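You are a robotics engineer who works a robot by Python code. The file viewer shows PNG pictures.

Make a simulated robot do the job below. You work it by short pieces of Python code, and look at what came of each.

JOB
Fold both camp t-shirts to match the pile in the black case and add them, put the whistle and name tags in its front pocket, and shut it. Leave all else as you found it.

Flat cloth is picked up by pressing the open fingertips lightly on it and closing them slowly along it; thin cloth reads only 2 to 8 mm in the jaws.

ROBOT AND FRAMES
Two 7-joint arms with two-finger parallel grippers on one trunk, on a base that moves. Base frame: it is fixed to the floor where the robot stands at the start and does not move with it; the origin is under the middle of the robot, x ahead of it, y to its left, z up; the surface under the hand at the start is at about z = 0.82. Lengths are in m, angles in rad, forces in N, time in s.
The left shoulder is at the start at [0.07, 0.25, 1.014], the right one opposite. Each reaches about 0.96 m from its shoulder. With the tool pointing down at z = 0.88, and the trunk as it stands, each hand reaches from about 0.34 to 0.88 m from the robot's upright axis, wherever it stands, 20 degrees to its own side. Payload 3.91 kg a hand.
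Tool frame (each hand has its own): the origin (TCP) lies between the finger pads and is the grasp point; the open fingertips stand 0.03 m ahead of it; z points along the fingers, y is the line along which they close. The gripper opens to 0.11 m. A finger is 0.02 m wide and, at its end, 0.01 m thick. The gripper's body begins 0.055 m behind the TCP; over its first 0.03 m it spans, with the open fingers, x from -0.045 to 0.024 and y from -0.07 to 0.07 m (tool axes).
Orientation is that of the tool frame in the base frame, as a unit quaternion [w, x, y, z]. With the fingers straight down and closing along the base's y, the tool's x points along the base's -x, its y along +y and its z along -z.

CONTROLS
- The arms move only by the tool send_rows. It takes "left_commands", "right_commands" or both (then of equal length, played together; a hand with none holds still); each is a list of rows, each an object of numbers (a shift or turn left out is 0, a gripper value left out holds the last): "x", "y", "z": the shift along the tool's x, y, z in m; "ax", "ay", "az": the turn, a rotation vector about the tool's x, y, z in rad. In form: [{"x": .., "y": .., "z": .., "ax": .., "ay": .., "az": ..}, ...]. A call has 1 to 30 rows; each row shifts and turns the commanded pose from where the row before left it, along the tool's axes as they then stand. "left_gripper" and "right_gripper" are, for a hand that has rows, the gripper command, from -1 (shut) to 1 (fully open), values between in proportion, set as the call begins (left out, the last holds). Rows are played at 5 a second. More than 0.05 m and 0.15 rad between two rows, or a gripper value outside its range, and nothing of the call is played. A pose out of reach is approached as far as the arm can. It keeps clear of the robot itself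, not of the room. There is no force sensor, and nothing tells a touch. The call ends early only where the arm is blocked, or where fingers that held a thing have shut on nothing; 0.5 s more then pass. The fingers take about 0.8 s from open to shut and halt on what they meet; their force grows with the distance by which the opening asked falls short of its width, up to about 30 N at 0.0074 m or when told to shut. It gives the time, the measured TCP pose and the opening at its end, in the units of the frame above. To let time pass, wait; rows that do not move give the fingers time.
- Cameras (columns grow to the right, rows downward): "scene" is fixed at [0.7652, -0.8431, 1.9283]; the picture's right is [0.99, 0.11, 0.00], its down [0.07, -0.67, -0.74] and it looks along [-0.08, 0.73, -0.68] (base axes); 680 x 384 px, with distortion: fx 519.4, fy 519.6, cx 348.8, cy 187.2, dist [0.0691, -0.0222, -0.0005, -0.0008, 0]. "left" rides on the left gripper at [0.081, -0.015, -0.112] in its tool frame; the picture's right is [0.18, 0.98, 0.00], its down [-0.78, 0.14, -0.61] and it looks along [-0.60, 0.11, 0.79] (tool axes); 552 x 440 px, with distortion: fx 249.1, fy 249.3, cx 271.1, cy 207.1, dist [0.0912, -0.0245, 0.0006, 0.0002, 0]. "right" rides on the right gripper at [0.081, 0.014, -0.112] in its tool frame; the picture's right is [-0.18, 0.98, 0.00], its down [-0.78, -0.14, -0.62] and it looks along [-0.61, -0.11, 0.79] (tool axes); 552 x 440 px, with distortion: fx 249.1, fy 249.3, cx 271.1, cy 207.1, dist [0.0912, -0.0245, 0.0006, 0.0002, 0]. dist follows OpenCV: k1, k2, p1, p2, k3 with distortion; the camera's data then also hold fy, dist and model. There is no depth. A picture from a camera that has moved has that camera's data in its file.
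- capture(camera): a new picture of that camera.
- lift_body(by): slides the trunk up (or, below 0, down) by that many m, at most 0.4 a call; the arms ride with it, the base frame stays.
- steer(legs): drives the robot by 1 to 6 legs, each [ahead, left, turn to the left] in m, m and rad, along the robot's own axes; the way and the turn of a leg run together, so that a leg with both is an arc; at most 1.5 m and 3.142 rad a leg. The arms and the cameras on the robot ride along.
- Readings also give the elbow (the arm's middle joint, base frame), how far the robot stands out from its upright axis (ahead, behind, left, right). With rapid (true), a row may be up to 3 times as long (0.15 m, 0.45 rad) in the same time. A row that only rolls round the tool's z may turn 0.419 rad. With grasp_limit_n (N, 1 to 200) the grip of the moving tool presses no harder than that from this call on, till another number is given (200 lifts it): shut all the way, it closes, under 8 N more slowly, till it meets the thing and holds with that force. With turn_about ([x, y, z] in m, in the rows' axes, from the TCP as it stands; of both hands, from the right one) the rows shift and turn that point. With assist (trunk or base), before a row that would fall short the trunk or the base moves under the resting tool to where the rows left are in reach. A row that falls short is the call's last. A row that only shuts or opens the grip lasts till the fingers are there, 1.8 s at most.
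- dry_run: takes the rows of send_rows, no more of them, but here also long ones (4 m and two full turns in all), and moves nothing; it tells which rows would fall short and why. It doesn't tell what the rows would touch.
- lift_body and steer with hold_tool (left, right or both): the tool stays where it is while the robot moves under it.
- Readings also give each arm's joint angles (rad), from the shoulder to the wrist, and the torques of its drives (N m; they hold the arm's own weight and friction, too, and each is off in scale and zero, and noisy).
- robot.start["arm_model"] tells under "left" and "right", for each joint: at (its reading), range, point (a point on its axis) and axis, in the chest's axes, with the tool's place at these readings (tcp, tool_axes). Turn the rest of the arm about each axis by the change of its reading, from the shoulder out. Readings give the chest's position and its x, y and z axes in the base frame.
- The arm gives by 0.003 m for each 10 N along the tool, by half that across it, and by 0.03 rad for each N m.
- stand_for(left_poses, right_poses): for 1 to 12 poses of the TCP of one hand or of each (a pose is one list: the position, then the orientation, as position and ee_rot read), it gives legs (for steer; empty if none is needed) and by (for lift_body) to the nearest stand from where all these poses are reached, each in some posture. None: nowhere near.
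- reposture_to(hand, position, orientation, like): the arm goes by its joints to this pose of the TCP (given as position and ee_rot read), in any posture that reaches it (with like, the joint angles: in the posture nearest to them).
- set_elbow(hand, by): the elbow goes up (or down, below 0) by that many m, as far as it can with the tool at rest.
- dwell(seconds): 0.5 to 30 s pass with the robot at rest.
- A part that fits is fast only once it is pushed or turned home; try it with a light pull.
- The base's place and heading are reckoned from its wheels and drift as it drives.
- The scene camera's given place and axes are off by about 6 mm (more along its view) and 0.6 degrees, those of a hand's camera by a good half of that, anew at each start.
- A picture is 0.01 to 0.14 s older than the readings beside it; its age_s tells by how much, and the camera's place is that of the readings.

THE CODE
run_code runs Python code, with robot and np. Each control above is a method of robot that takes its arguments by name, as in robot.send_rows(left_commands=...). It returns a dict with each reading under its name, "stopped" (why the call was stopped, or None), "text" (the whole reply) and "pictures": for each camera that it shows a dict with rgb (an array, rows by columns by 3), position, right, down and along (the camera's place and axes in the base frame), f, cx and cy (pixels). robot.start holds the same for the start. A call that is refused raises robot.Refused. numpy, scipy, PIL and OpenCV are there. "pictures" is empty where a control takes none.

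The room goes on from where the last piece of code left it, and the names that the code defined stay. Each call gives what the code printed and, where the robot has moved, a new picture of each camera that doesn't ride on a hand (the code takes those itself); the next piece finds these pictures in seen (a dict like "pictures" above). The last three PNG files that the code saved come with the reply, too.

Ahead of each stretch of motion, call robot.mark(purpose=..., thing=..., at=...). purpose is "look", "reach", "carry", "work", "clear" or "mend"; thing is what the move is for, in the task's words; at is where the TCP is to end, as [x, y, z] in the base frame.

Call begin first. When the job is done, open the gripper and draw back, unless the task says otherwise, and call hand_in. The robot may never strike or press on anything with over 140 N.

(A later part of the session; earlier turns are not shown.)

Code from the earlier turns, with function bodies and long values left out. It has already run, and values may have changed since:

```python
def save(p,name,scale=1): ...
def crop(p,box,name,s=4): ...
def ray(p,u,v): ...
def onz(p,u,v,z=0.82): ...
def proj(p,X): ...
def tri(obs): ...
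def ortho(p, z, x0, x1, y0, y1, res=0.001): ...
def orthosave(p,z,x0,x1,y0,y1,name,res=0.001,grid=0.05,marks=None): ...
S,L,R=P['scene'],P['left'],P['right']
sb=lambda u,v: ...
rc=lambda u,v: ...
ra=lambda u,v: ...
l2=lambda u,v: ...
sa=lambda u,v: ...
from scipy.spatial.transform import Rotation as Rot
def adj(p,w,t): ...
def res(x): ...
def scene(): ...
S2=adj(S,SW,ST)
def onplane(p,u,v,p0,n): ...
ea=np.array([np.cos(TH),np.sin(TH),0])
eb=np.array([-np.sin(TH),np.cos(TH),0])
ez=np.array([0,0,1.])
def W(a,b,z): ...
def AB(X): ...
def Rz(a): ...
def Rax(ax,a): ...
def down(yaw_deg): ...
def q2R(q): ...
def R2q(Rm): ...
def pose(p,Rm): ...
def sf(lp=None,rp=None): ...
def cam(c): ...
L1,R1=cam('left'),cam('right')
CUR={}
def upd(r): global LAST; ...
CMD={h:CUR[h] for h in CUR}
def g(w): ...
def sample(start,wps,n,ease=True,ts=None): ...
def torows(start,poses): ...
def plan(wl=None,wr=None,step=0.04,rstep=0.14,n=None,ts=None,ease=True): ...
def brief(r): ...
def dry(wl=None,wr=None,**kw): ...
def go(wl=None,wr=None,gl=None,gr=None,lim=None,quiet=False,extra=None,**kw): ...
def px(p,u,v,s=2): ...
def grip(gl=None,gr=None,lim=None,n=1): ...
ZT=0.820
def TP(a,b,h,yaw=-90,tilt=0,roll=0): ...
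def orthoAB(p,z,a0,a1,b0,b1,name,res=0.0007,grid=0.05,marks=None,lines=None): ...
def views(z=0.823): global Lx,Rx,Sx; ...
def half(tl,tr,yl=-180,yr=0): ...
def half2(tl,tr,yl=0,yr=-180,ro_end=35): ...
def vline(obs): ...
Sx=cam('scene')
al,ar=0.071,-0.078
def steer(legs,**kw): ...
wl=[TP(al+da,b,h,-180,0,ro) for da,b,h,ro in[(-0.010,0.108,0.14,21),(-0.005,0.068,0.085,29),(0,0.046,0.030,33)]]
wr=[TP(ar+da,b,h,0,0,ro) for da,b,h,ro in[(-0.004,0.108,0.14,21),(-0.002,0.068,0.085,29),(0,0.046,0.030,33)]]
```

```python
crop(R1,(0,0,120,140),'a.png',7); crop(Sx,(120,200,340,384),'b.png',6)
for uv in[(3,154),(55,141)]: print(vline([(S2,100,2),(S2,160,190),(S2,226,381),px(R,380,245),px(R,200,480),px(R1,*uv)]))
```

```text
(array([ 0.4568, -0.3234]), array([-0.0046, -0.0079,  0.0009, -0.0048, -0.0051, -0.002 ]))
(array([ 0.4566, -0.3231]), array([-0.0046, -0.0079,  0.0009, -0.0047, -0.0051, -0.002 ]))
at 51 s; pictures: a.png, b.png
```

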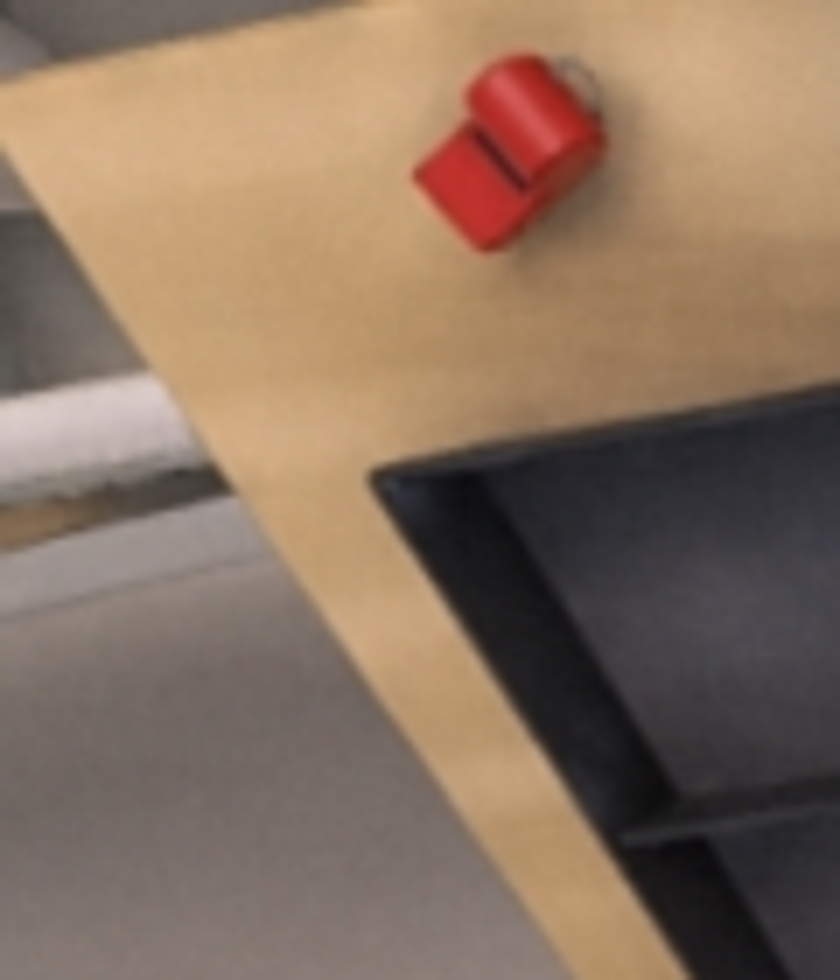

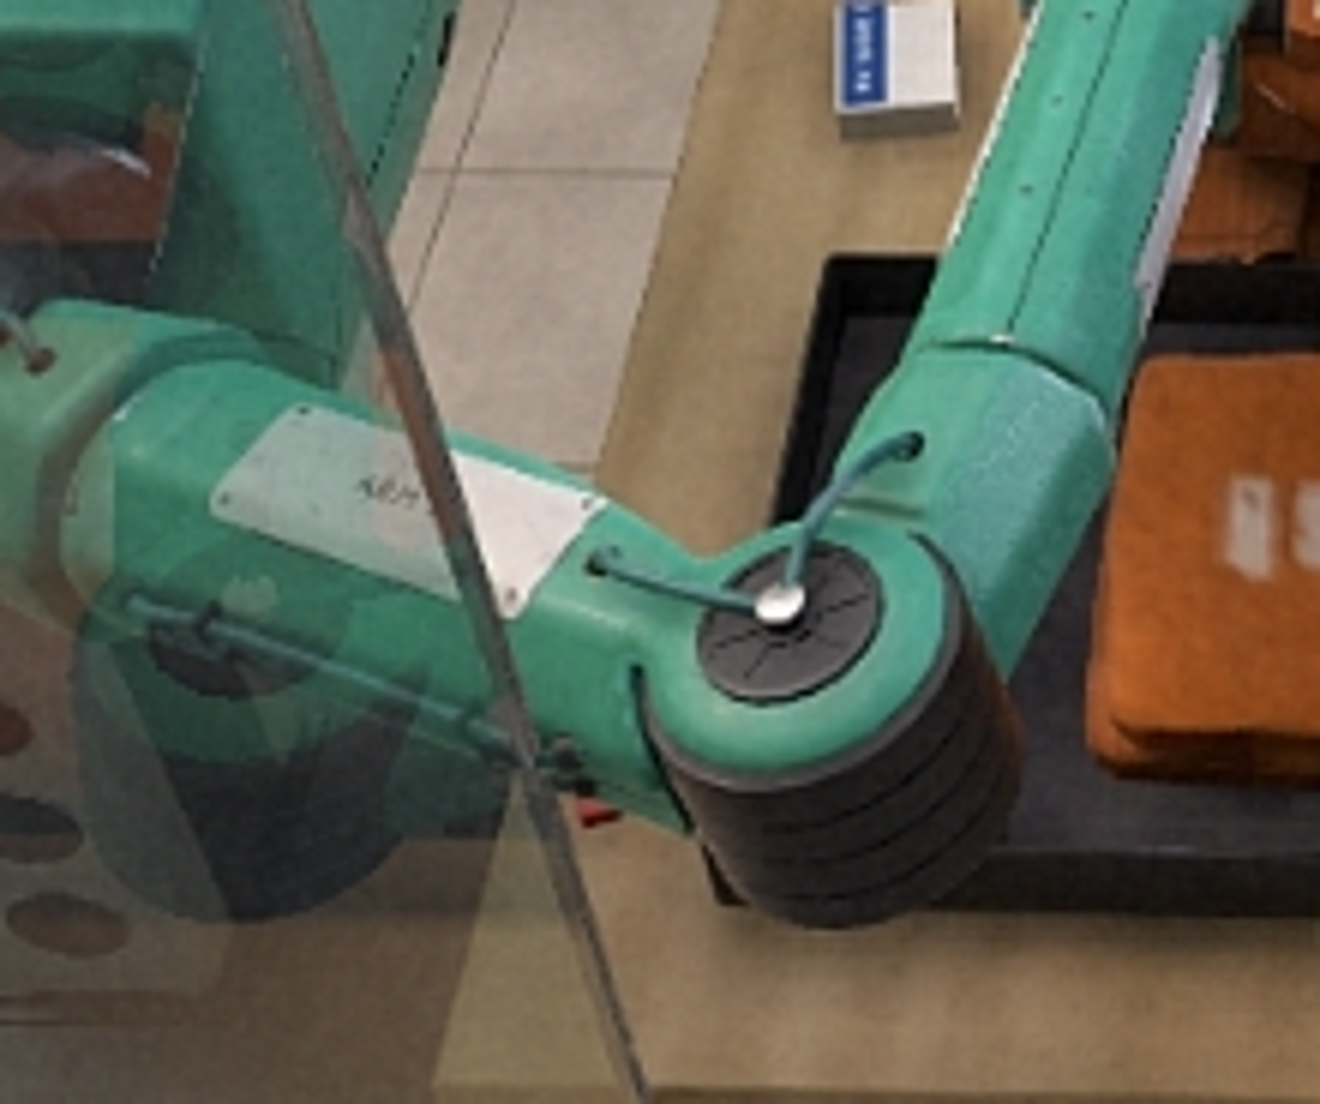

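```python
GL=np.array([0.457,-0.325])
def segd(p,a,b):
    t=np.clip((p-a)@(b-a)/((b-a)@(b-a)),0,1); return np.linalg.norm(a+t*(b-a)-p)
def glass(r=None):
    r=r or LAST
    C=np.array(r['chest position']); A=np.array(r['chest axes']); sh=C+A.T@np.array([0.0666,-0.25,0]); el=np.array(r['right_elbow']); wr=CUR['right'][0]-0.19*CUR['right'][1][:,2]
    ds=[min(segd(GL+t*np.array([0.08,-1]),sh[:2],el[:2]),segd(GL+t*np.array([0.08,-1]),el[:2],wr[:2])) for t in np.arange(0,0.5,0.02)]
    return round(min(ds),3)
print('clearance now',glass())
robot.mark(purpose='mend',thing='camp t-shirt',at=list(CUR['right'][0]))
r=robot.set_elbow(hand='right',by=0.2); upd(r); brief(r); print(glass())
for h in CUR: CMD[h]=CUR[h]
```

```text
clearance now 0.059
t 52.5 stopped None
  left ab [0.0676 0.0477 0.9199] err [ 0.      0.0008 -0.0001] rot 0.003 w 0.0026 j [1.955, -0.021, -1.998, 1.168, 1.843, -1.81, -2.091] elb [0.51, 0.3569, 1.156]
  right ab [-0.0759  0.0624  0.9199] err [0.0001 0.0005 0.0001] rot 0.004 w 0.0023 j [2.365, 0.278, -2.32, 1.927, -0.469, 0.557, -2.335] elb [0.4629, -0.217, 1.2821]
0.108
at 53 s; pictures: scene
```

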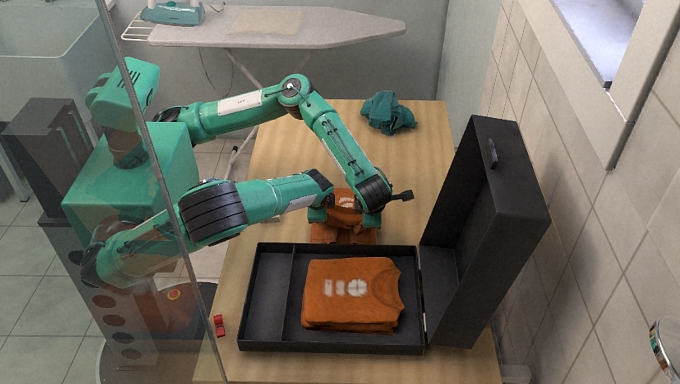

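```python
robot.mark(purpose='work',thing='camp t-shirt',at=list(TP(al,0.046,0.03)[0]))
r=go([TP(al,0.046,0.028,-180,0,33)],[TP(ar,0.046,0.028,0,0,27)],n=5); print(glass())
views(0.835); crop(Sx,(260,130,460,280),'c.png',6)
```

```text
t 54.1 stopped None
  left ab [0.0705 0.0295 0.8738] err [-0.0005 -0.0002  0.0006] rot 0.006 w 0.0026 j [1.874, -0.096, -2.03, 1.096, 1.799, -1.808, -2.087] elb [0.5198, 0.328, 1.124]
  right ab [-0.0786  0.0328  0.8742] err [-0.0006  0.0003 -0.0005] rot 0.007 w 0.0023 j [2.346, 0.274, -2.417, 1.984, -0.51, 0.468, -2.347] elb [0.469, -0.2171, 1.276]
0.109
at 54 s; pictures: scene, a.png, b.png, c.png
```

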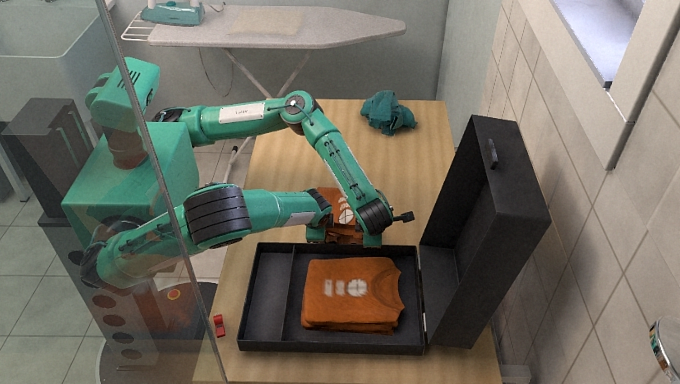

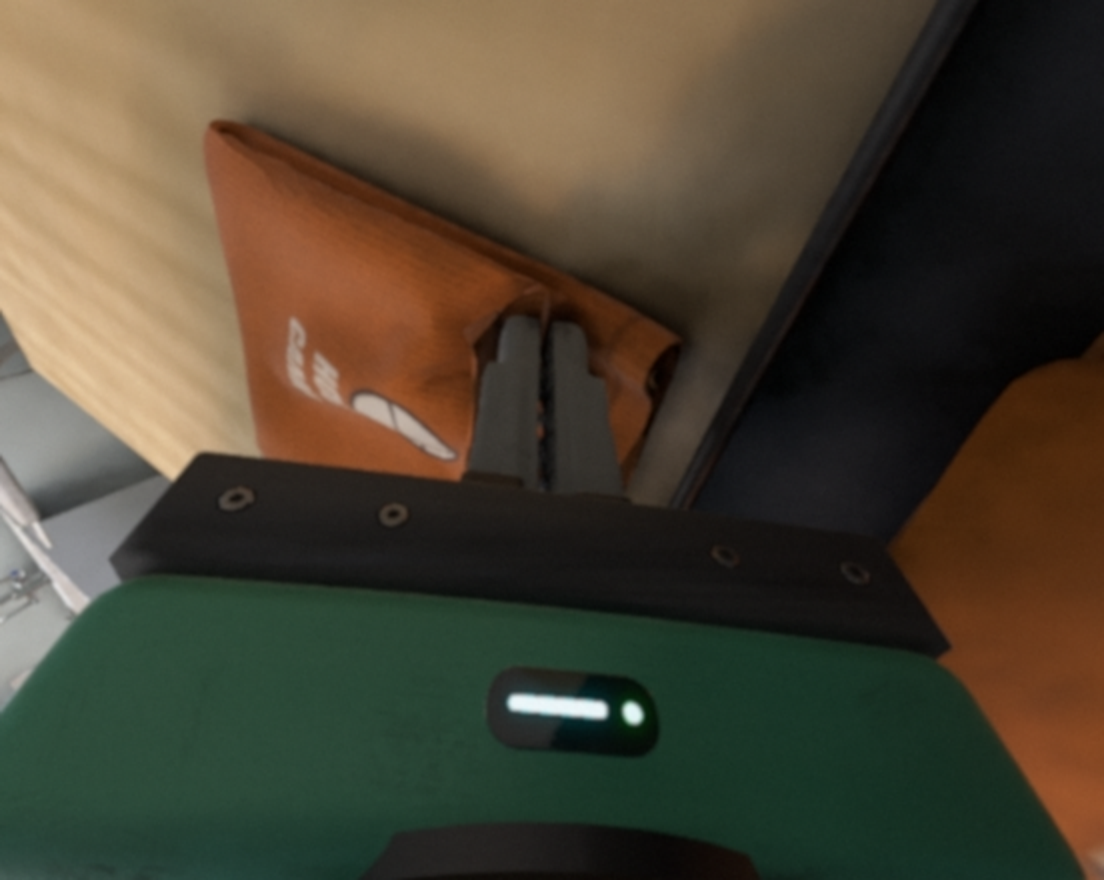

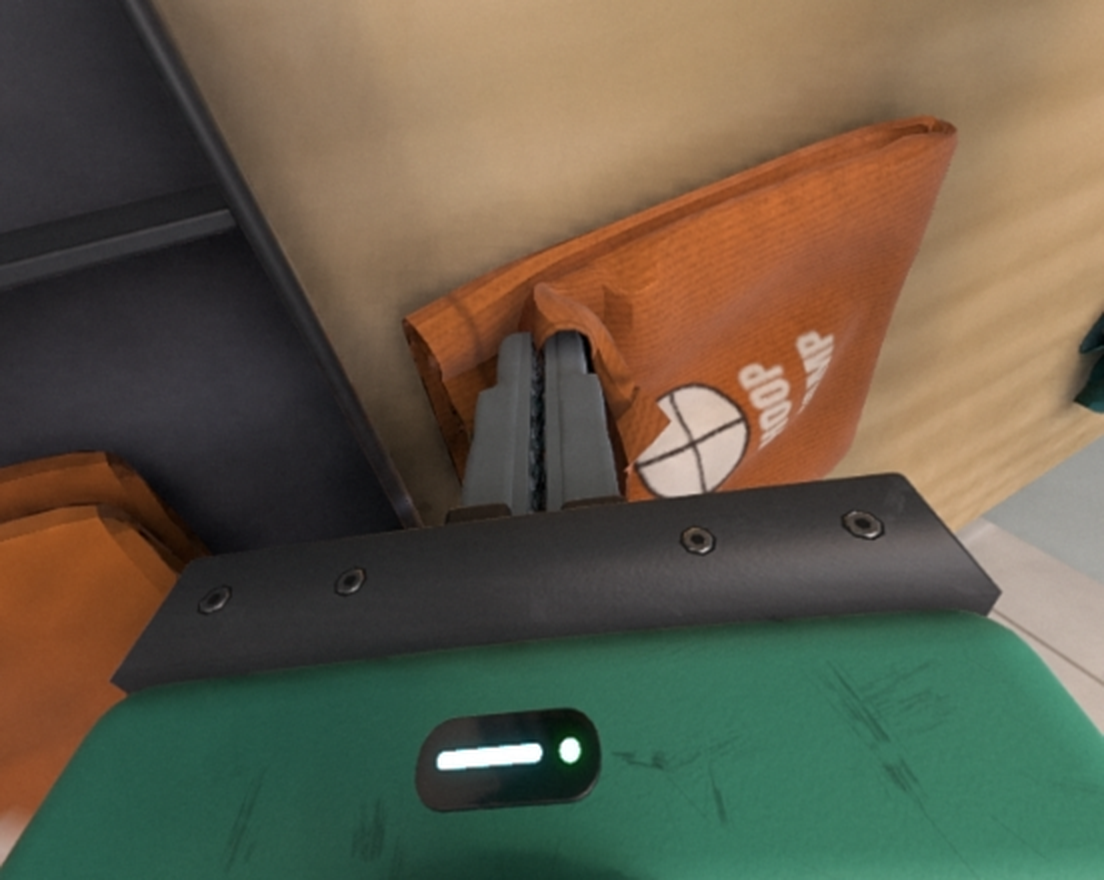

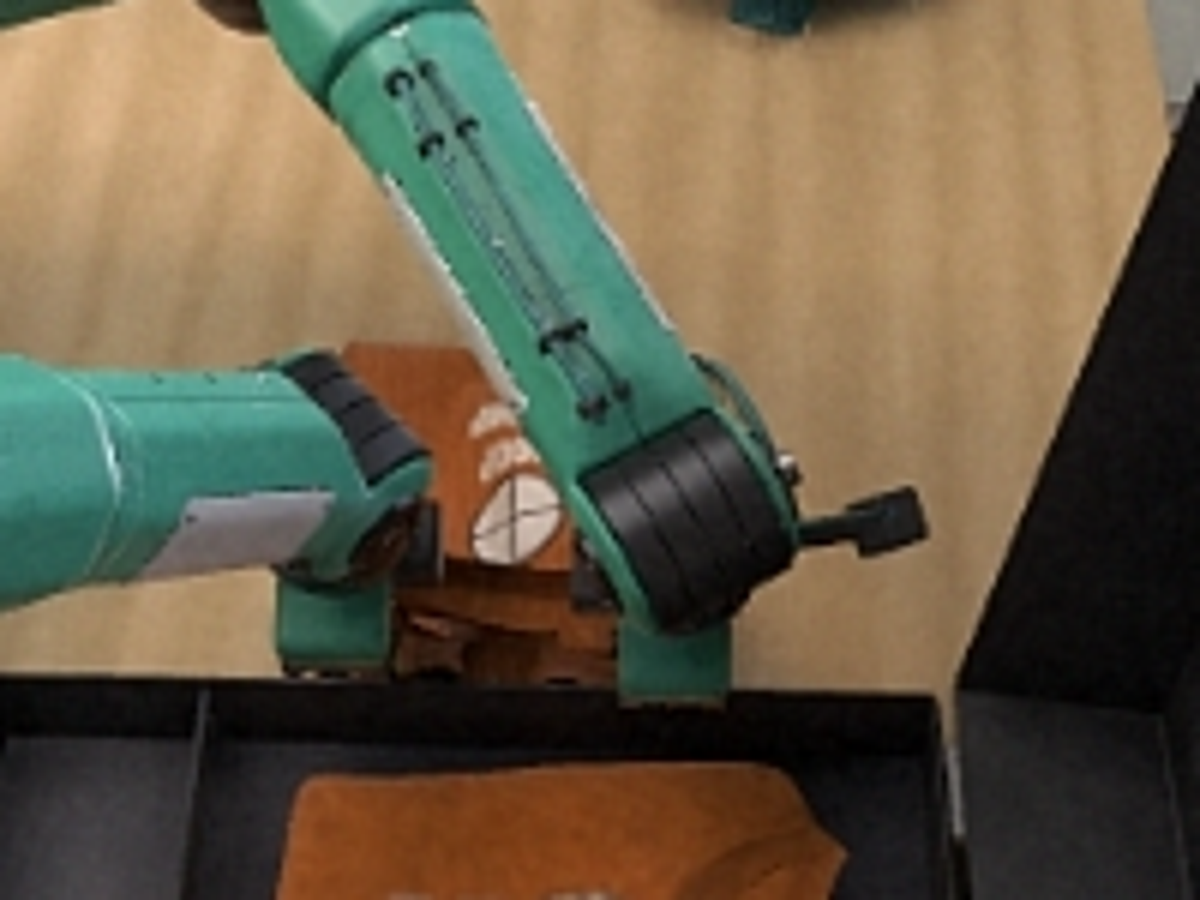

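```python
robot.mark(purpose='clear',thing='camp t-shirt',at=list(TP(al,0.10,0.15)[0]))
wl=[TP(al,0.043,0.027,-180,0,33),TP(al,0.028,0.032,-180,0,28),TP(al,0.025,0.075,-180,0,16),TP(al,0.085,0.15,-180,0,0)]
wr=[TP(ar,0.043,0.027,0,0,27),TP(ar,0.028,0.032,0,0,22),TP(ar,0.025,0.075,0,0,12),TP(ar,0.085,0.15,0,0,0)]
r=go(wl,wr,gl=0.02,gr=0.02,n=12,ts=np.array([1.2,2.2,3.1,4.4]),ease=False); print(glass())
views(0.835); orthoAB(Sx,0.835,-0.2,0.2,-0.32,0.32,'c.png',res=0.0005)
```

```text
t 57.4 stopped None
  left ab [0.0714 0.085  0.9999] err [ 0.0004 -0.     -0.0001] rot 0.007 w 0.0198 j [1.983, 0.297, -1.751, 1.311, 1.967, -1.625, -2.152] elb [0.4839, 0.4799, 1.1669]
  right ab [-0.0778  0.0854  1.0004] err [0.0001 0.0004 0.0004] rot 0.010 w 0.0205 j [2.482, 0.051, -2.189, 1.663, -0.606, 1.157, -2.046] elb [0.4279, -0.128, 1.3231]
0.199
at 57 s; pictures: scene, a.png, b.png, c.png
```

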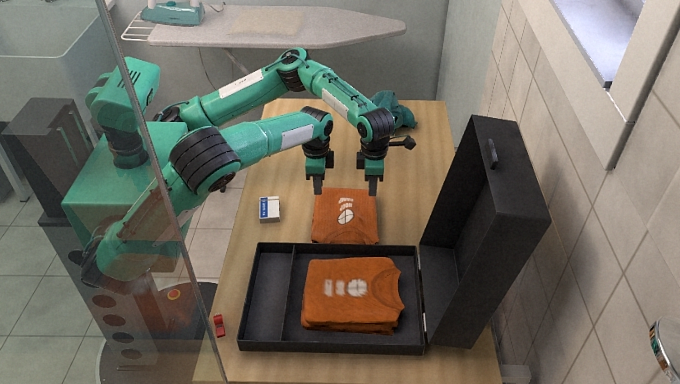

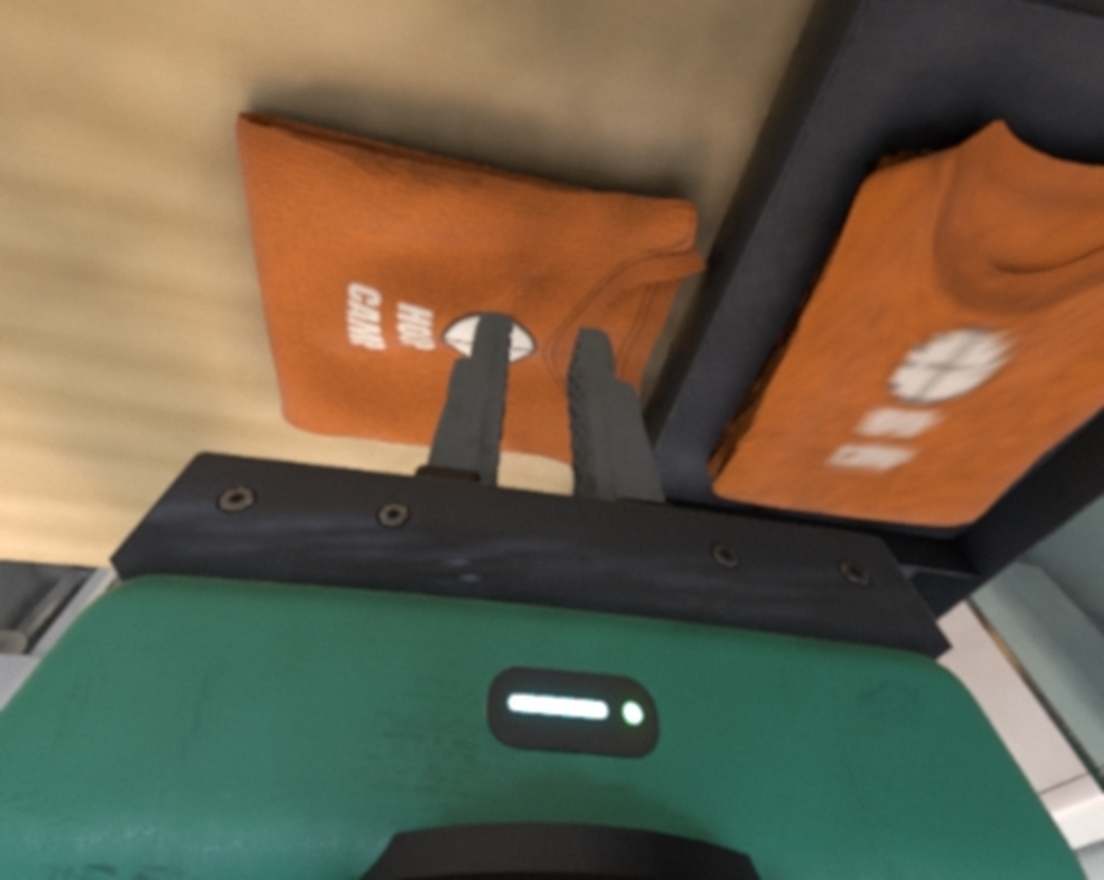

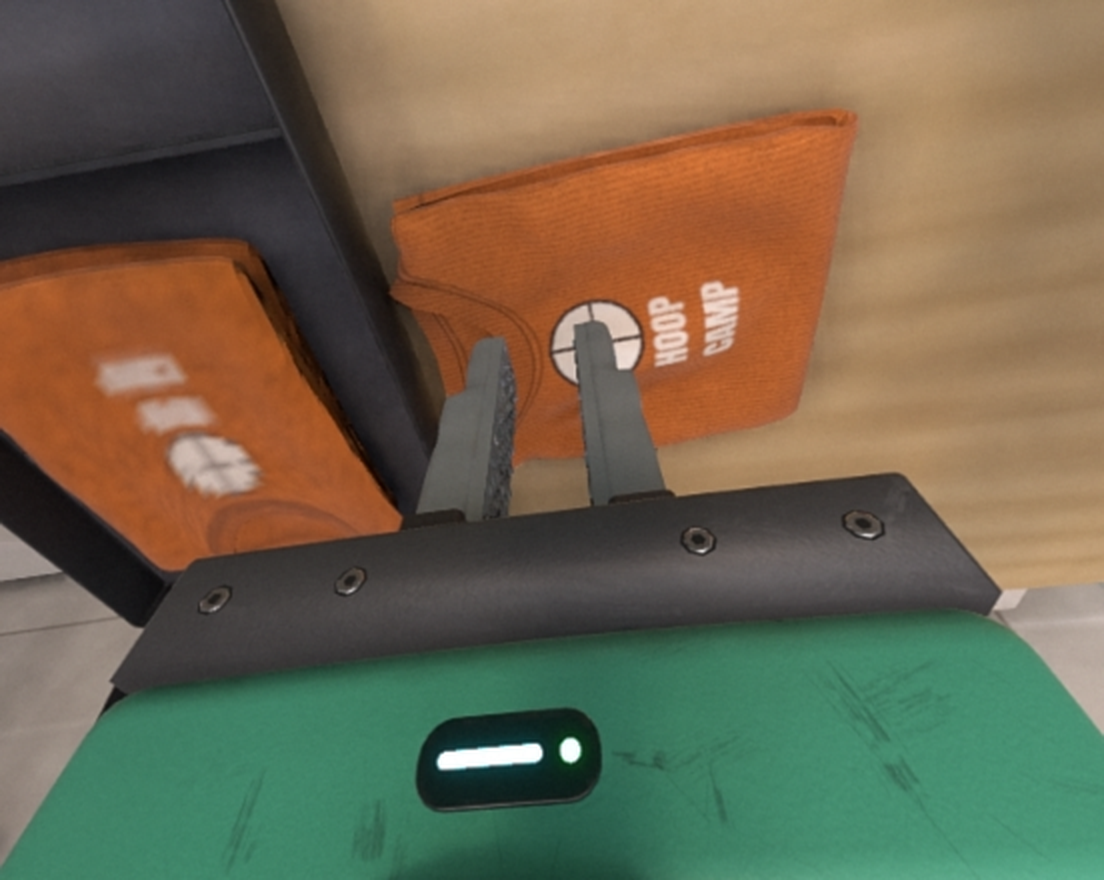

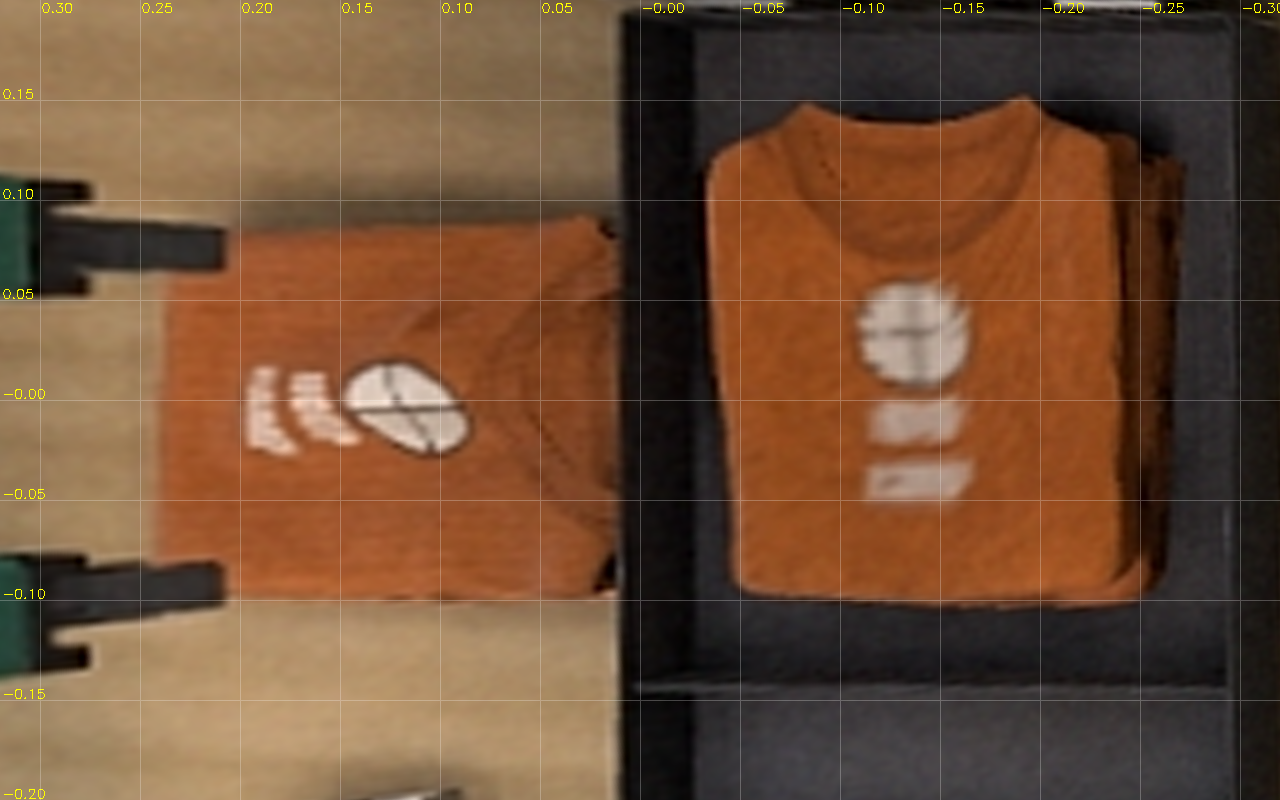

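```python
AM=robot.start['arm_model']
def fk(h,q,C,A):
    m=AM[h]; Rm=np.eye(3); t=np.zeros(3); pts=[];axs=[]
    for i in range(7):
        p=Rm@np.array(m['point'][i])+t; ax=Rm@np.array(m['axis'][i]); ax/=np.linalg.norm(ax); pts.append(p); axs.append(ax)
        Ri=Rot.from_rotvec(ax*(q[i]-m['at'][i])).as_matrix(); Rm=Ri@Rm; t=Ri@(t-p)+p
    tcp=Rm@np.array(m['tcp'])+t; T=Rm@np.array(m['tool_axes']).T
    return C+A.T@tcp,A.T@T,np.array([C+A.T@p for p in pts]),np.array([A.T@a for a in axs])
def chest(r=None):
    r=r or LAST; return np.array(r['chest position']),np.array(r['chest axes'])
def track(h,poses,q=None,C=None,A=None):
    if C is None: C,A=chest()
    q=np.array(LAST[h+'_joint angles'] if q is None else q,float); out=[]; rg=np.array(AM[h]['range'])
    for p,Rm in poses:
        for it in range(12):
            x,T,pts,axs=fk(h,q,C,A); e=np.r_[p-x,Rot.from_matrix(Rm@T.T).as_rotvec()*0.3]
            if np.linalg.norm(e)<3e-4: break
            J=np.r_[np.cross(axs,x-pts).T,axs.T*0.3]
            q=np.clip(q+J.T@np.linalg.solve(J@J.T+1e-4*np.eye(6),e),rg[:,0],rg[:,1])
        out.append((q.copy(),pts,np.linalg.norm(e)))
    return out
def gclear(pts):
    return min(segd(GL+t*np.array([0.08,-1]),pts[i,:2],pts[j,:2]) for t in np.arange(0,0.5,0.02) for i,j in((1,3),(3,5)))
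x,T,pts,_=fk('right',LAST['right_joint angles'],*chest()); print(x,CUR['right'][0],pts[3],LAST['right_elbow'])
# check against the last move
q0=[2.346,0.274,-2.417,1.984,-0.51,0.468,-2.347]
o=track('right',sample(TP(ar,0.046,0.028,0,0,27),wr,12),q=q0); print(o[-1][0],o[-1][1][3],LAST['right_joint angles'])
for nm,o in [('hem near',px(Rx,394,203)),('sh near',px(Rx,393,218)),('tip near',px(Rx,389,292)),('fold near',px(Rx,855,114)),('sh far',px(Lx,697,207)),('tip far',px(Lx,707,264)),('fold far',px(Lx,240,116))]:
    print(nm,AB(onz(*o,0.835)))
print('logo',AB(tri([px(Rx,597,345),px(Lx,489,341)])[0]),'pile logo',AB(tri([px(Rx,215,462),px(Lx,950,365)])[0]))
print('pile fold-left corner',AB(tri([px(Rx,232,262),px(Lx,716,490)])[0]))
print('pile',[AB(onz(*o,0.858)) for o in(px(Lx,1001,121),px(Lx,865,178),px(Lx,716,490),px(Lx,965,524),px(Rx,232,262))])
```

```text
[0.5767 0.1873 1.0024] [0.5797 0.188  1.0004] [ 0.4297 -0.1285  1.323 ] [0.4279, -0.128, 1.3231]
[ 2.5882 -0.0505 -2.3411  1.6524 -0.4043  1.0869 -2.2112] [ 0.3938 -0.0926  1.3458] [2.482, 0.051, -2.189, 1.663, -0.606, 1.157, -2.046]
hem near [-0.0989  0.0118  0.835 ]
sh near [-0.0919  0.0084  0.835 ]
tip near [-0.0533 -0.0093  0.835 ]
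fold near [-0.0938  0.2372  0.835 ]
sh far [0.0882 0.0071 0.835 ]
tip far [ 0.0605 -0.0099  0.835 ]
fold far [0.0864 0.232  0.835 ]
logo [-0.0031  0.1057  0.8474] pile logo [ 0.0334 -0.1583  0.8575]
pile fold-left corner [-0.0905 -0.0708  0.8582]
pile [array([ 0.1456, -0.0968,  0.858 ]), array([ 0.1172, -0.0549,  0.858 ]), array([-0.0908, -0.0712,  0.858 ]), array([-0.0896, -0.259 ,  0.858 ]), array([-0.0905, -0.0707,  0.858 ])]
at 57 s; pictures: none, as the robot has not moved
```

```python
def pair(a,b,h,phi,tl=9,tr=-11,ro=1.5,half=0.0715,dl=0,dr=0):
    c=W(a,b,ZT+h); Z=Rz(np.radians(phi)); out=[]
    for s,t,dz in((1,tl,dl),(-1,tr,dr)):
        Rm=Z@Rax(ea,np.radians(ro))@Rax(eb,np.radians(t))@down(-180)
        out.append((c+s*half*(Z@ea)+dz*ez-0.03*Rm[:,2],Rm))
    return out
def pairs(lst,**kw):
    pp=[pair(*x,**kw) for x in lst]; return [p[0] for p in pp],[p[1] for p in pp]
appL=[TP(0.075,0.07,0.14,-180,5),TP(0.075,0.06,0.12,-180,9),pair(-0.004,0.052,0.05,0)[0]]
appR=[TP(-0.125,0.075,0.14,-70,-10),TP(-0.12,0.06,0.12,-150,-12),pair(-0.004,0.052,0.05,0)[1]]
seq=[(-0.004,0.052,0.006,0),(-0.004,0.12,0.16,0),(-0.004,0.13,0.24,0),(-0.02,0.03,0.25,30),(-0.05,-0.09,0.25,62),(-0.075,-0.159,0.24,91.5),(-0.03,-0.159,0.19,91.5),(0.069,-0.157,0.058,91.5)]
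l,r_=pairs(seq)
dry(appL+l,appR+r_,ts=np.arange(1,12.))
poses,rows=plan(appL+l,appR+r_,ts=np.arange(1,12.))
for h in poses:
    o=track(h,poses[h])
    for k in range(0,len(o),12): print(h,k,AB(poses[h][k][0]),o[k][0].round(2),o[k][1][3].round(2),round(gclear(o[k][1]),3),round(o[k][2],4))
    print(h,o[-1][0].round(2),o[-1][1][3].round(2),round(gclear(o[-1][1]),3))
```

```text
111 rows: every row is in reach
left 0 [0.0715 0.084  0.9997] [ 1.98  0.29 -1.75  1.3   1.96 -1.62 -2.16] [0.49 0.48 1.16] 0.59 0.0
left 12 [0.0772 0.0713 0.9913] [ 1.95  0.24 -1.75  1.2   2.   -1.67 -2.19] [0.5  0.46 1.15] 0.59 0.0
left 24 [0.0797 0.06   0.9695] [ 1.9   0.19 -1.75  1.13  2.04 -1.7  -2.21] [0.51 0.44 1.14] 0.591 0.0
left 36 [0.0722 0.0512 0.8822] [ 1.8   0.19 -1.81  1.21  1.97 -1.58 -2.16] [0.52 0.44 1.1 ] 0.576 0.0
left 48 [0.0722 0.1031 0.9635] [ 1.91  0.29 -1.78  1.23  2.02 -1.7  -2.22] [0.5  0.48 1.14] 0.618 0.0
left 60 [0.0709 0.1264 1.0924] [ 2.06  0.27 -1.73  1.07  2.11 -1.89 -2.21] [0.47 0.47 1.2 ] 0.639 0.0001
left 72 [0.0139 0.0135 1.0996] [ 2.15  0.17 -1.76  1.2   2.29 -1.68 -1.26] [0.47 0.43 1.23] 0.528 0.0
left 84 [-0.0749 -0.0817  1.0913] [ 2.31  0.06 -1.83  1.41  2.41 -1.39 -0.38] [0.44 0.38 1.28] 0.403 0.0001
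left 96 [-0.0299 -0.0828  1.0381] [ 2.22  0.04 -1.9   1.36  2.36 -1.33 -0.39] [0.46 0.37 1.25] 0.422 0.0001
left 108 [ 0.0537 -0.0811  0.927 ] [ 2.01 -0.03 -2.01  1.17  2.26 -1.25 -0.53] [0.5  0.35 1.18] 0.471 0.0002
left [ 1.97 -0.05 -2.02  1.12  2.25 -1.24 -0.56] [0.51 0.35 1.16] 0.481
right 0 [-0.0825  0.0846  0.9997] [ 2.49  0.04 -2.2   1.67 -0.6   1.14 -1.99] [ 0.43 -0.13  1.33] 0.202 0.0001
right 12 [-0.1293  0.0764  0.991 ] [ 2.81 -0.11 -2.39  1.9  -0.34  0.83 -1.09] [ 0.31 -0.08  1.38] 0.287 0.0
right 24 [-0.1262  0.06    0.9693] [ 2.97 -0.33 -2.57  1.97  0.09  0.68  0.05] [0.25 0.   1.38] 0.335 0.0095
right 36 [-0.0812  0.0512  0.882 ] [ 2.65 -0.24 -2.57  1.93 -0.33  0.52  0.87] [ 0.37 -0.02  1.35] 0.304 0.0097
right 48 [-0.0812  0.1031  0.9633] [ 2.69 -0.18 -2.42  1.78 -0.39  0.78  0.97] [ 0.35 -0.04  1.36] 0.296 0.0
right 60 [-0.0815  0.1223  1.0922] [ 2.76 -0.1  -2.32  1.57 -0.35  1.1   0.85] [ 0.33 -0.08  1.38] 0.28 0.0002
right 72 [-0.0873 -0.1029  1.0994] [ 2.74  0.53 -2.32  1.87 -0.64  1.21  0.01] [ 0.34 -0.32  1.33] 0.093 0.0
right 84 [-0.0748 -0.2346  1.0911] [ 2.63  0.84 -2.28  1.79 -0.76  1.5  -0.82] [ 0.34 -0.42  1.25] 0.008 0.0001
right 96 [-0.0259 -0.2362  1.0379] [ 2.49  0.8  -2.3   1.72 -0.82  1.42 -0.94] [ 0.38 -0.4   1.24] 0.003 0.0001
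right 108 [ 0.0577 -0.2345  0.9268] [ 2.22  0.69 -2.32  1.54 -0.88  1.25 -1.05] [ 0.45 -0.37  1.19] 0.002 0.0002
right [ 2.17  0.67 -2.32  1.49 -0.88  1.22 -1.08] [ 0.47 -0.36  1.18] 0.006
at 57 s; pictures: scene
```

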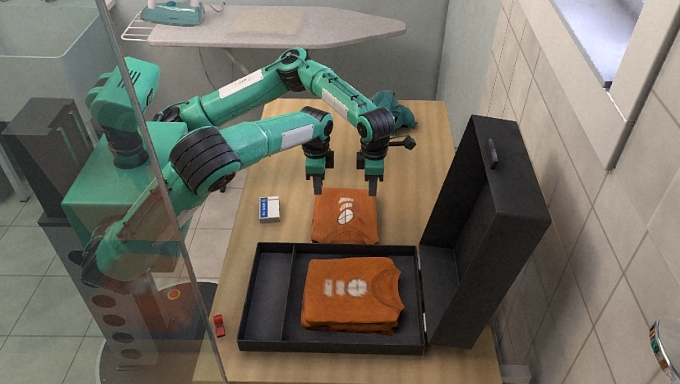

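```python
def chest_at(x,y,hd,z=1.0137):
    A=Rz(hd).T; return np.array([x+0.005,y,z]),A
def worst(C,A,p,Rm):
    sh=C+A.T@np.array([0.0666,-0.25,0]); w=p-0.19*Rm[:,2]; d=np.linalg.norm(w-sh); u=(w-sh)/d
    l1,l2=0.402,0.375
    if d>0.765: return -1
    t=(l1**2-l2**2+d*d)/(2*d); rr=np.sqrt(max(l1**2-t*t,0))+0.012; n1=np.cross(u,ez); n1/=np.linalg.norm(n1); n2=np.cross(n1,u)
    cs=[]
    for s in np.radians([10,30,50,70]):
        e=sh+t*u+rr*(np.cos(s)*n1+np.sin(s)*n2); P_=np.array([sh,sh,sh,e,e,w]); cs.append(gclear(P_))
    return min(cs)
l,r_=pairs(seq,tl=17,tr=-3)
for x,y,hd in[(0.07,0.2,4.5),(0.07,0.25,-10),(0.06,0.25,-15),(0.05,0.25,-20),(0.07,0.3,-20),(0.05,0.22,-15),(0.03,0.2,-15),(0.06,0.28,-15)]:
    C,A=chest_at(x,y,np.radians(hd)); shl=C+A.T@np.array([0.0666,0.25,0])
    print((x,y,hd),[round(worst(C,A,*p),3) for p in r_],'left reach',round(max(np.linalg.norm(p-0.19*Rm[:,2]-shl) for p,Rm in l),3))
```

```text
(0.07, 0.2, 4.5) [np.float64(0.113), np.float64(0.173), np.float64(0.183), np.float64(0.059), np.float64(0.063), np.float64(0.047), np.float64(0.028), np.float64(0.004)] left reach 0.742
(0.07, 0.25, -10) [np.float64(0.113), np.float64(0.177), np.float64(0.198), np.float64(0.118), np.float64(0.112), np.float64(0.086), np.float64(0.074), np.float64(0.076)] left reach 0.697
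(0.06, 0.25, -15) [np.float64(0.128), np.float64(0.19), np.float64(0.214), np.float64(0.142), np.float64(0.125), np.float64(0.096), np.float64(0.089), np.float64(0.105)] left reach 0.685
(0.05, 0.25, -20) [np.float64(0.15), np.float64(0.209), np.float64(0.235), np.float64(0.169), np.float64(0.141), np.float64(0.109), np.float64(0.106), np.float64(0.143)] left reach 0.673
(0.07, 0.3, -20) [np.float64(0.156), np.float64(0.209), np.float64(0.233), np.float64(0.183), np.float64(0.158), np.float64(0.125), np.float64(0.123), np.float64(0.154)] left reach 0.674
(0.05, 0.22, -15) [np.float64(0.126), np.float64(0.191), np.float64(0.216), np.float64(0.134), np.float64(0.114), np.float64(0.085), np.float64(0.078), np.float64(0.096)] left reach 0.684
(0.03, 0.2, -15) [np.float64(0.133), np.float64(0.2), np.float64(0.227), np.float64(0.142), np.float64(0.114), np.float64(0.084), np.float64(0.079), np.float64(0.107)] left reach 0.696
(0.06, 0.28, -15) [np.float64(0.139), np.float64(0.196), np.float64(0.22), np.float64(0.16), np.float64(0.142), np.float64(0.111), np.float64(0.105), np.float64(0.126)] left reach 0.696
at 57 s; pictures: none, as the robot has not moved
```

```python
def leg_to(x,y,hd):
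    x0,y0,h0=LAST['robot x, y, heading']; dth=hd-h0; m=h0+dth/2; d=Rz(-m)[:2,:2]@np.array([x-x0,y-y0])
    k=1 if abs(dth)<1e-3 else (dth/2)/np.sin(dth/2)
    return [float(d[0]*k),float(d[1]*k),float(dth)]
lg=leg_to(0.055,0.30,np.radians(-18)); print(lg)
robot.mark(purpose='reach',thing='folded camp t-shirt',at=list(pair(-0.004,0.052,0.006,0)[0][0]))
r=steer([lg]); print(glass())
views(0.835); orthoAB(Rx,0.835,-0.2,0.2,-0.32,0.32,'c.png',res=0.0005)
```

```text
[-0.05430342859835946, 0.19803691640993903, -0.3901592653589793]
t 59.4 stopped None
  left ab [0.026  0.0334 1.0008] err [0. 0. 0.] rot 0.000 w 0.0198 j [1.984, 0.297, -1.751, 1.311, 1.967, -1.625, -2.152] elb [0.5699, 0.496, 1.1669]
  right ab [-0.1122  0.0912  1.0001] err [0. 0. 0.] rot 0.000 w 0.0205 j [2.482, 0.051, -2.189, 1.667, -0.606, 1.155, -2.044] elb [0.2828, -0.0431, 1.3238]
[0.0514, 0.3003, -0.319]
0.331
at 59 s; pictures: scene, a.png, b.png, c.png
```

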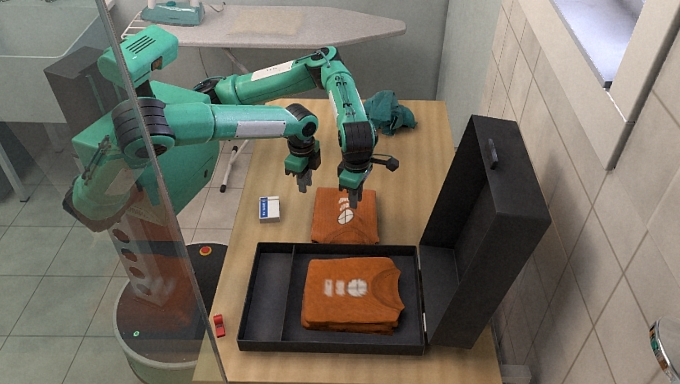

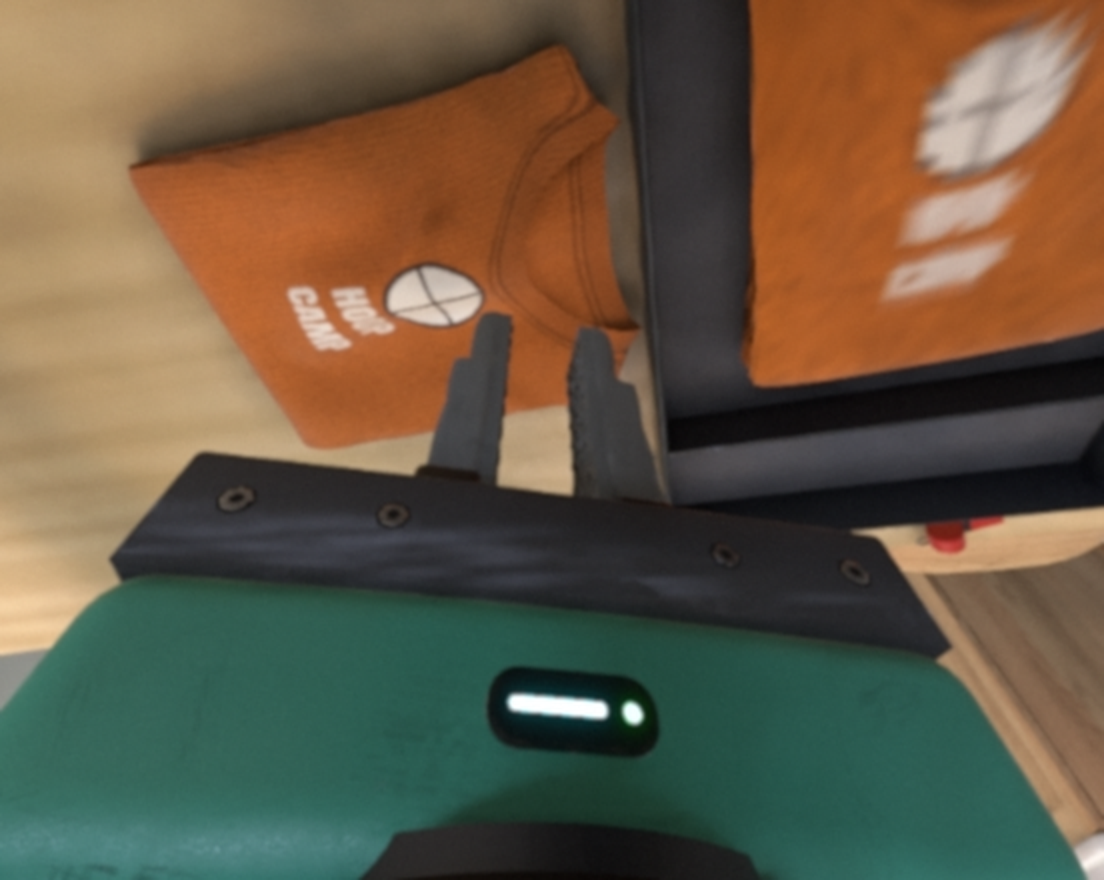

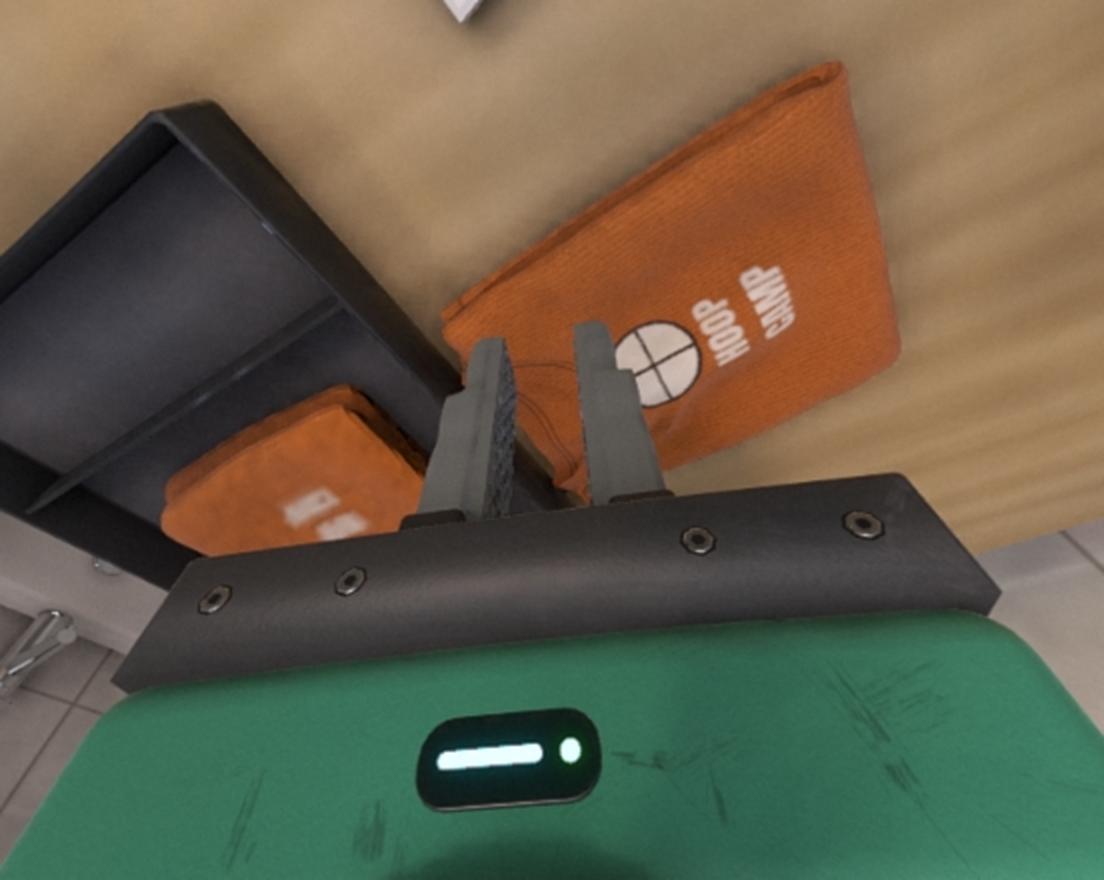

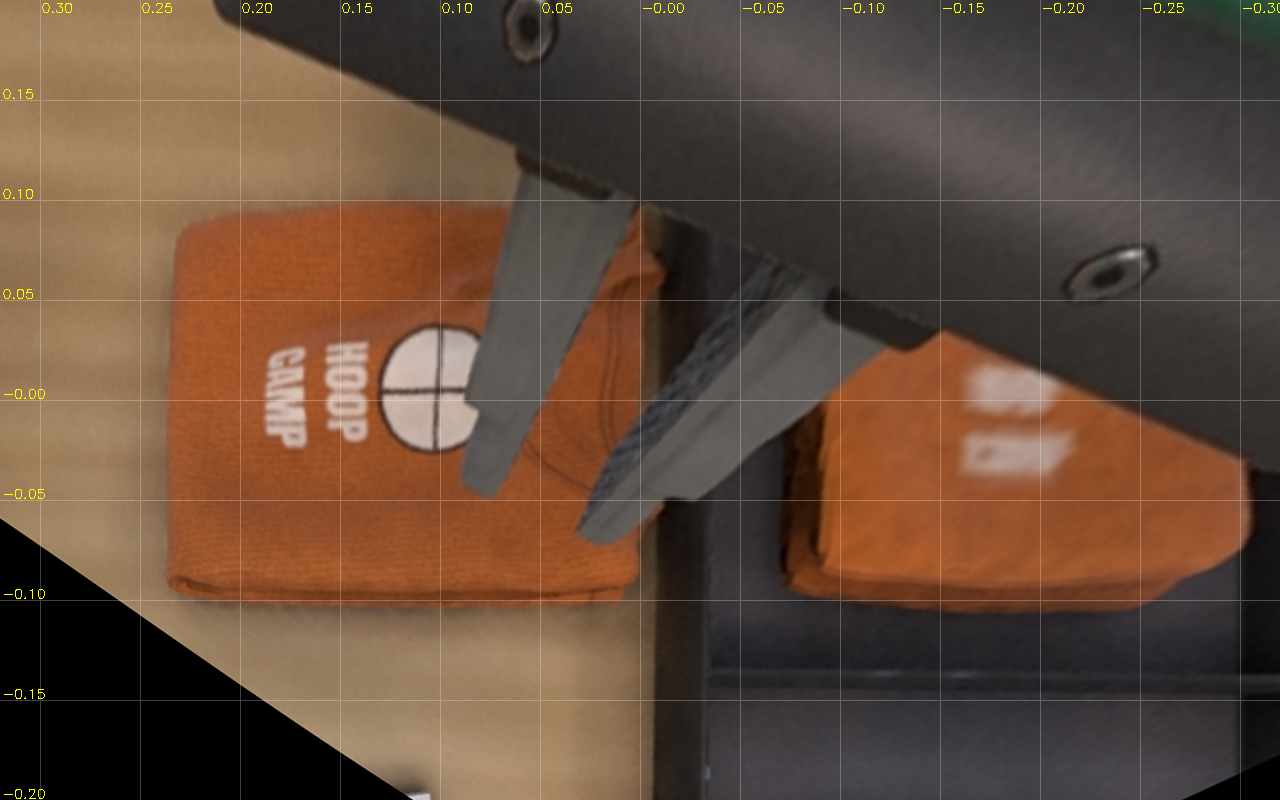

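```python
print('logo',AB(tri([px(Rx,656,363),px(Lx,433,296)])[0]),'pile corner',AB(tri([px(Rx,343,407),px(Lx,757,383)])[0]))
for nm,o in [('sh far',px(Lx,560,46)),('tip far',px(Lx,618,121)),('tip near',px(Lx,640,330)),('fold far',px(Lx,131,167)),('hem near',px(Rx,442,311)),('fold near',px(Rx,843,63))]: print(nm,AB(onz(*o,0.835)))
kw=dict(tl=16,tr=-5)
seq=[(-0.004,0.050,0.006,0),(-0.004,0.12,0.16,0),(-0.004,0.13,0.24,0),(-0.02,0.03,0.25,30),(-0.05,-0.09,0.25,62),(-0.075,-0.161,0.24,91.5),(-0.03,-0.161,0.19,91.5),(0.069,-0.159,0.058,91.5)]
l,r_=pairs(seq,**kw)
appL=[TP(0.075,0.05,0.13,-190,10),TP(0.075,0.05,0.10,-180,16),pair(-0.004,0.050,0.05,0,**kw)[0]]
appR=[TP(-0.125,0.075,0.14,-85,-6),TP(-0.11,0.06,0.11,-150,-8),pair(-0.004,0.050,0.05,0,**kw)[1]]
dry(appL+l,appR+r_,ts=np.arange(1,12.))
```

```text
logo [-0.002   0.1047  0.8445] pile corner [-0.0912 -0.0715  0.8602]
sh far [0.0914 0.012  0.835 ]
tip far [ 0.0584 -0.0095  0.835 ]
tip near [-0.0548 -0.0098  0.835 ]
fold far [0.0868 0.2273 0.835 ]
hem near [-0.1003  0.0119  0.835 ]
fold near [-0.0915  0.2367  0.835 ]
90 rows: every row is in reach
at 59 s; pictures: scene
```

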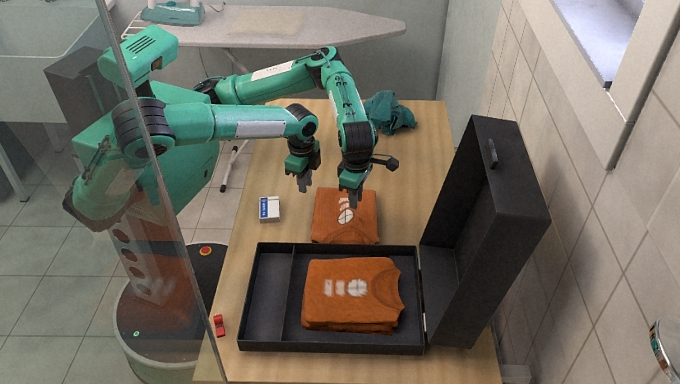

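```python
pl,pr=pair(-0.004,0.050,0.004,0,dl=0.0035,**kw)
pl2,pr2=pair(-0.004,0.050,0.025,0,dl=0.0035,**kw)
r=go(appL+[pl2,pl],appR+[pr2,pr],gl=0.046,gr=0.046,ts=np.array([8,16,21,23,26.]),ease=False); print(glass())
L3,R3=cam('left'),cam('right'); save(L3,'a.png',2); save(R3,'b.png',2)
```

```text
t 65.2 stopped None
  left ab [0.075  0.0493 0.861 ] err [-0.0008 -0.      0.0047] rot 0.003 w 0.0455 j [1.745, 0.279, -1.822, 1.075, 2.059, -1.607, -1.983] elb [0.5951, 0.4809, 1.0769]
  right ab [-0.0785  0.0492  0.8568] err [-0.0004 -0.      0.0029] rot 0.003 w 0.0462 j [2.227, 0.084, -2.281, 1.73, -0.939, 0.885, 0.812] elb [0.3459, -0.079, 1.2478]
0.27
at 65 s; pictures: scene, a.png, b.png
```

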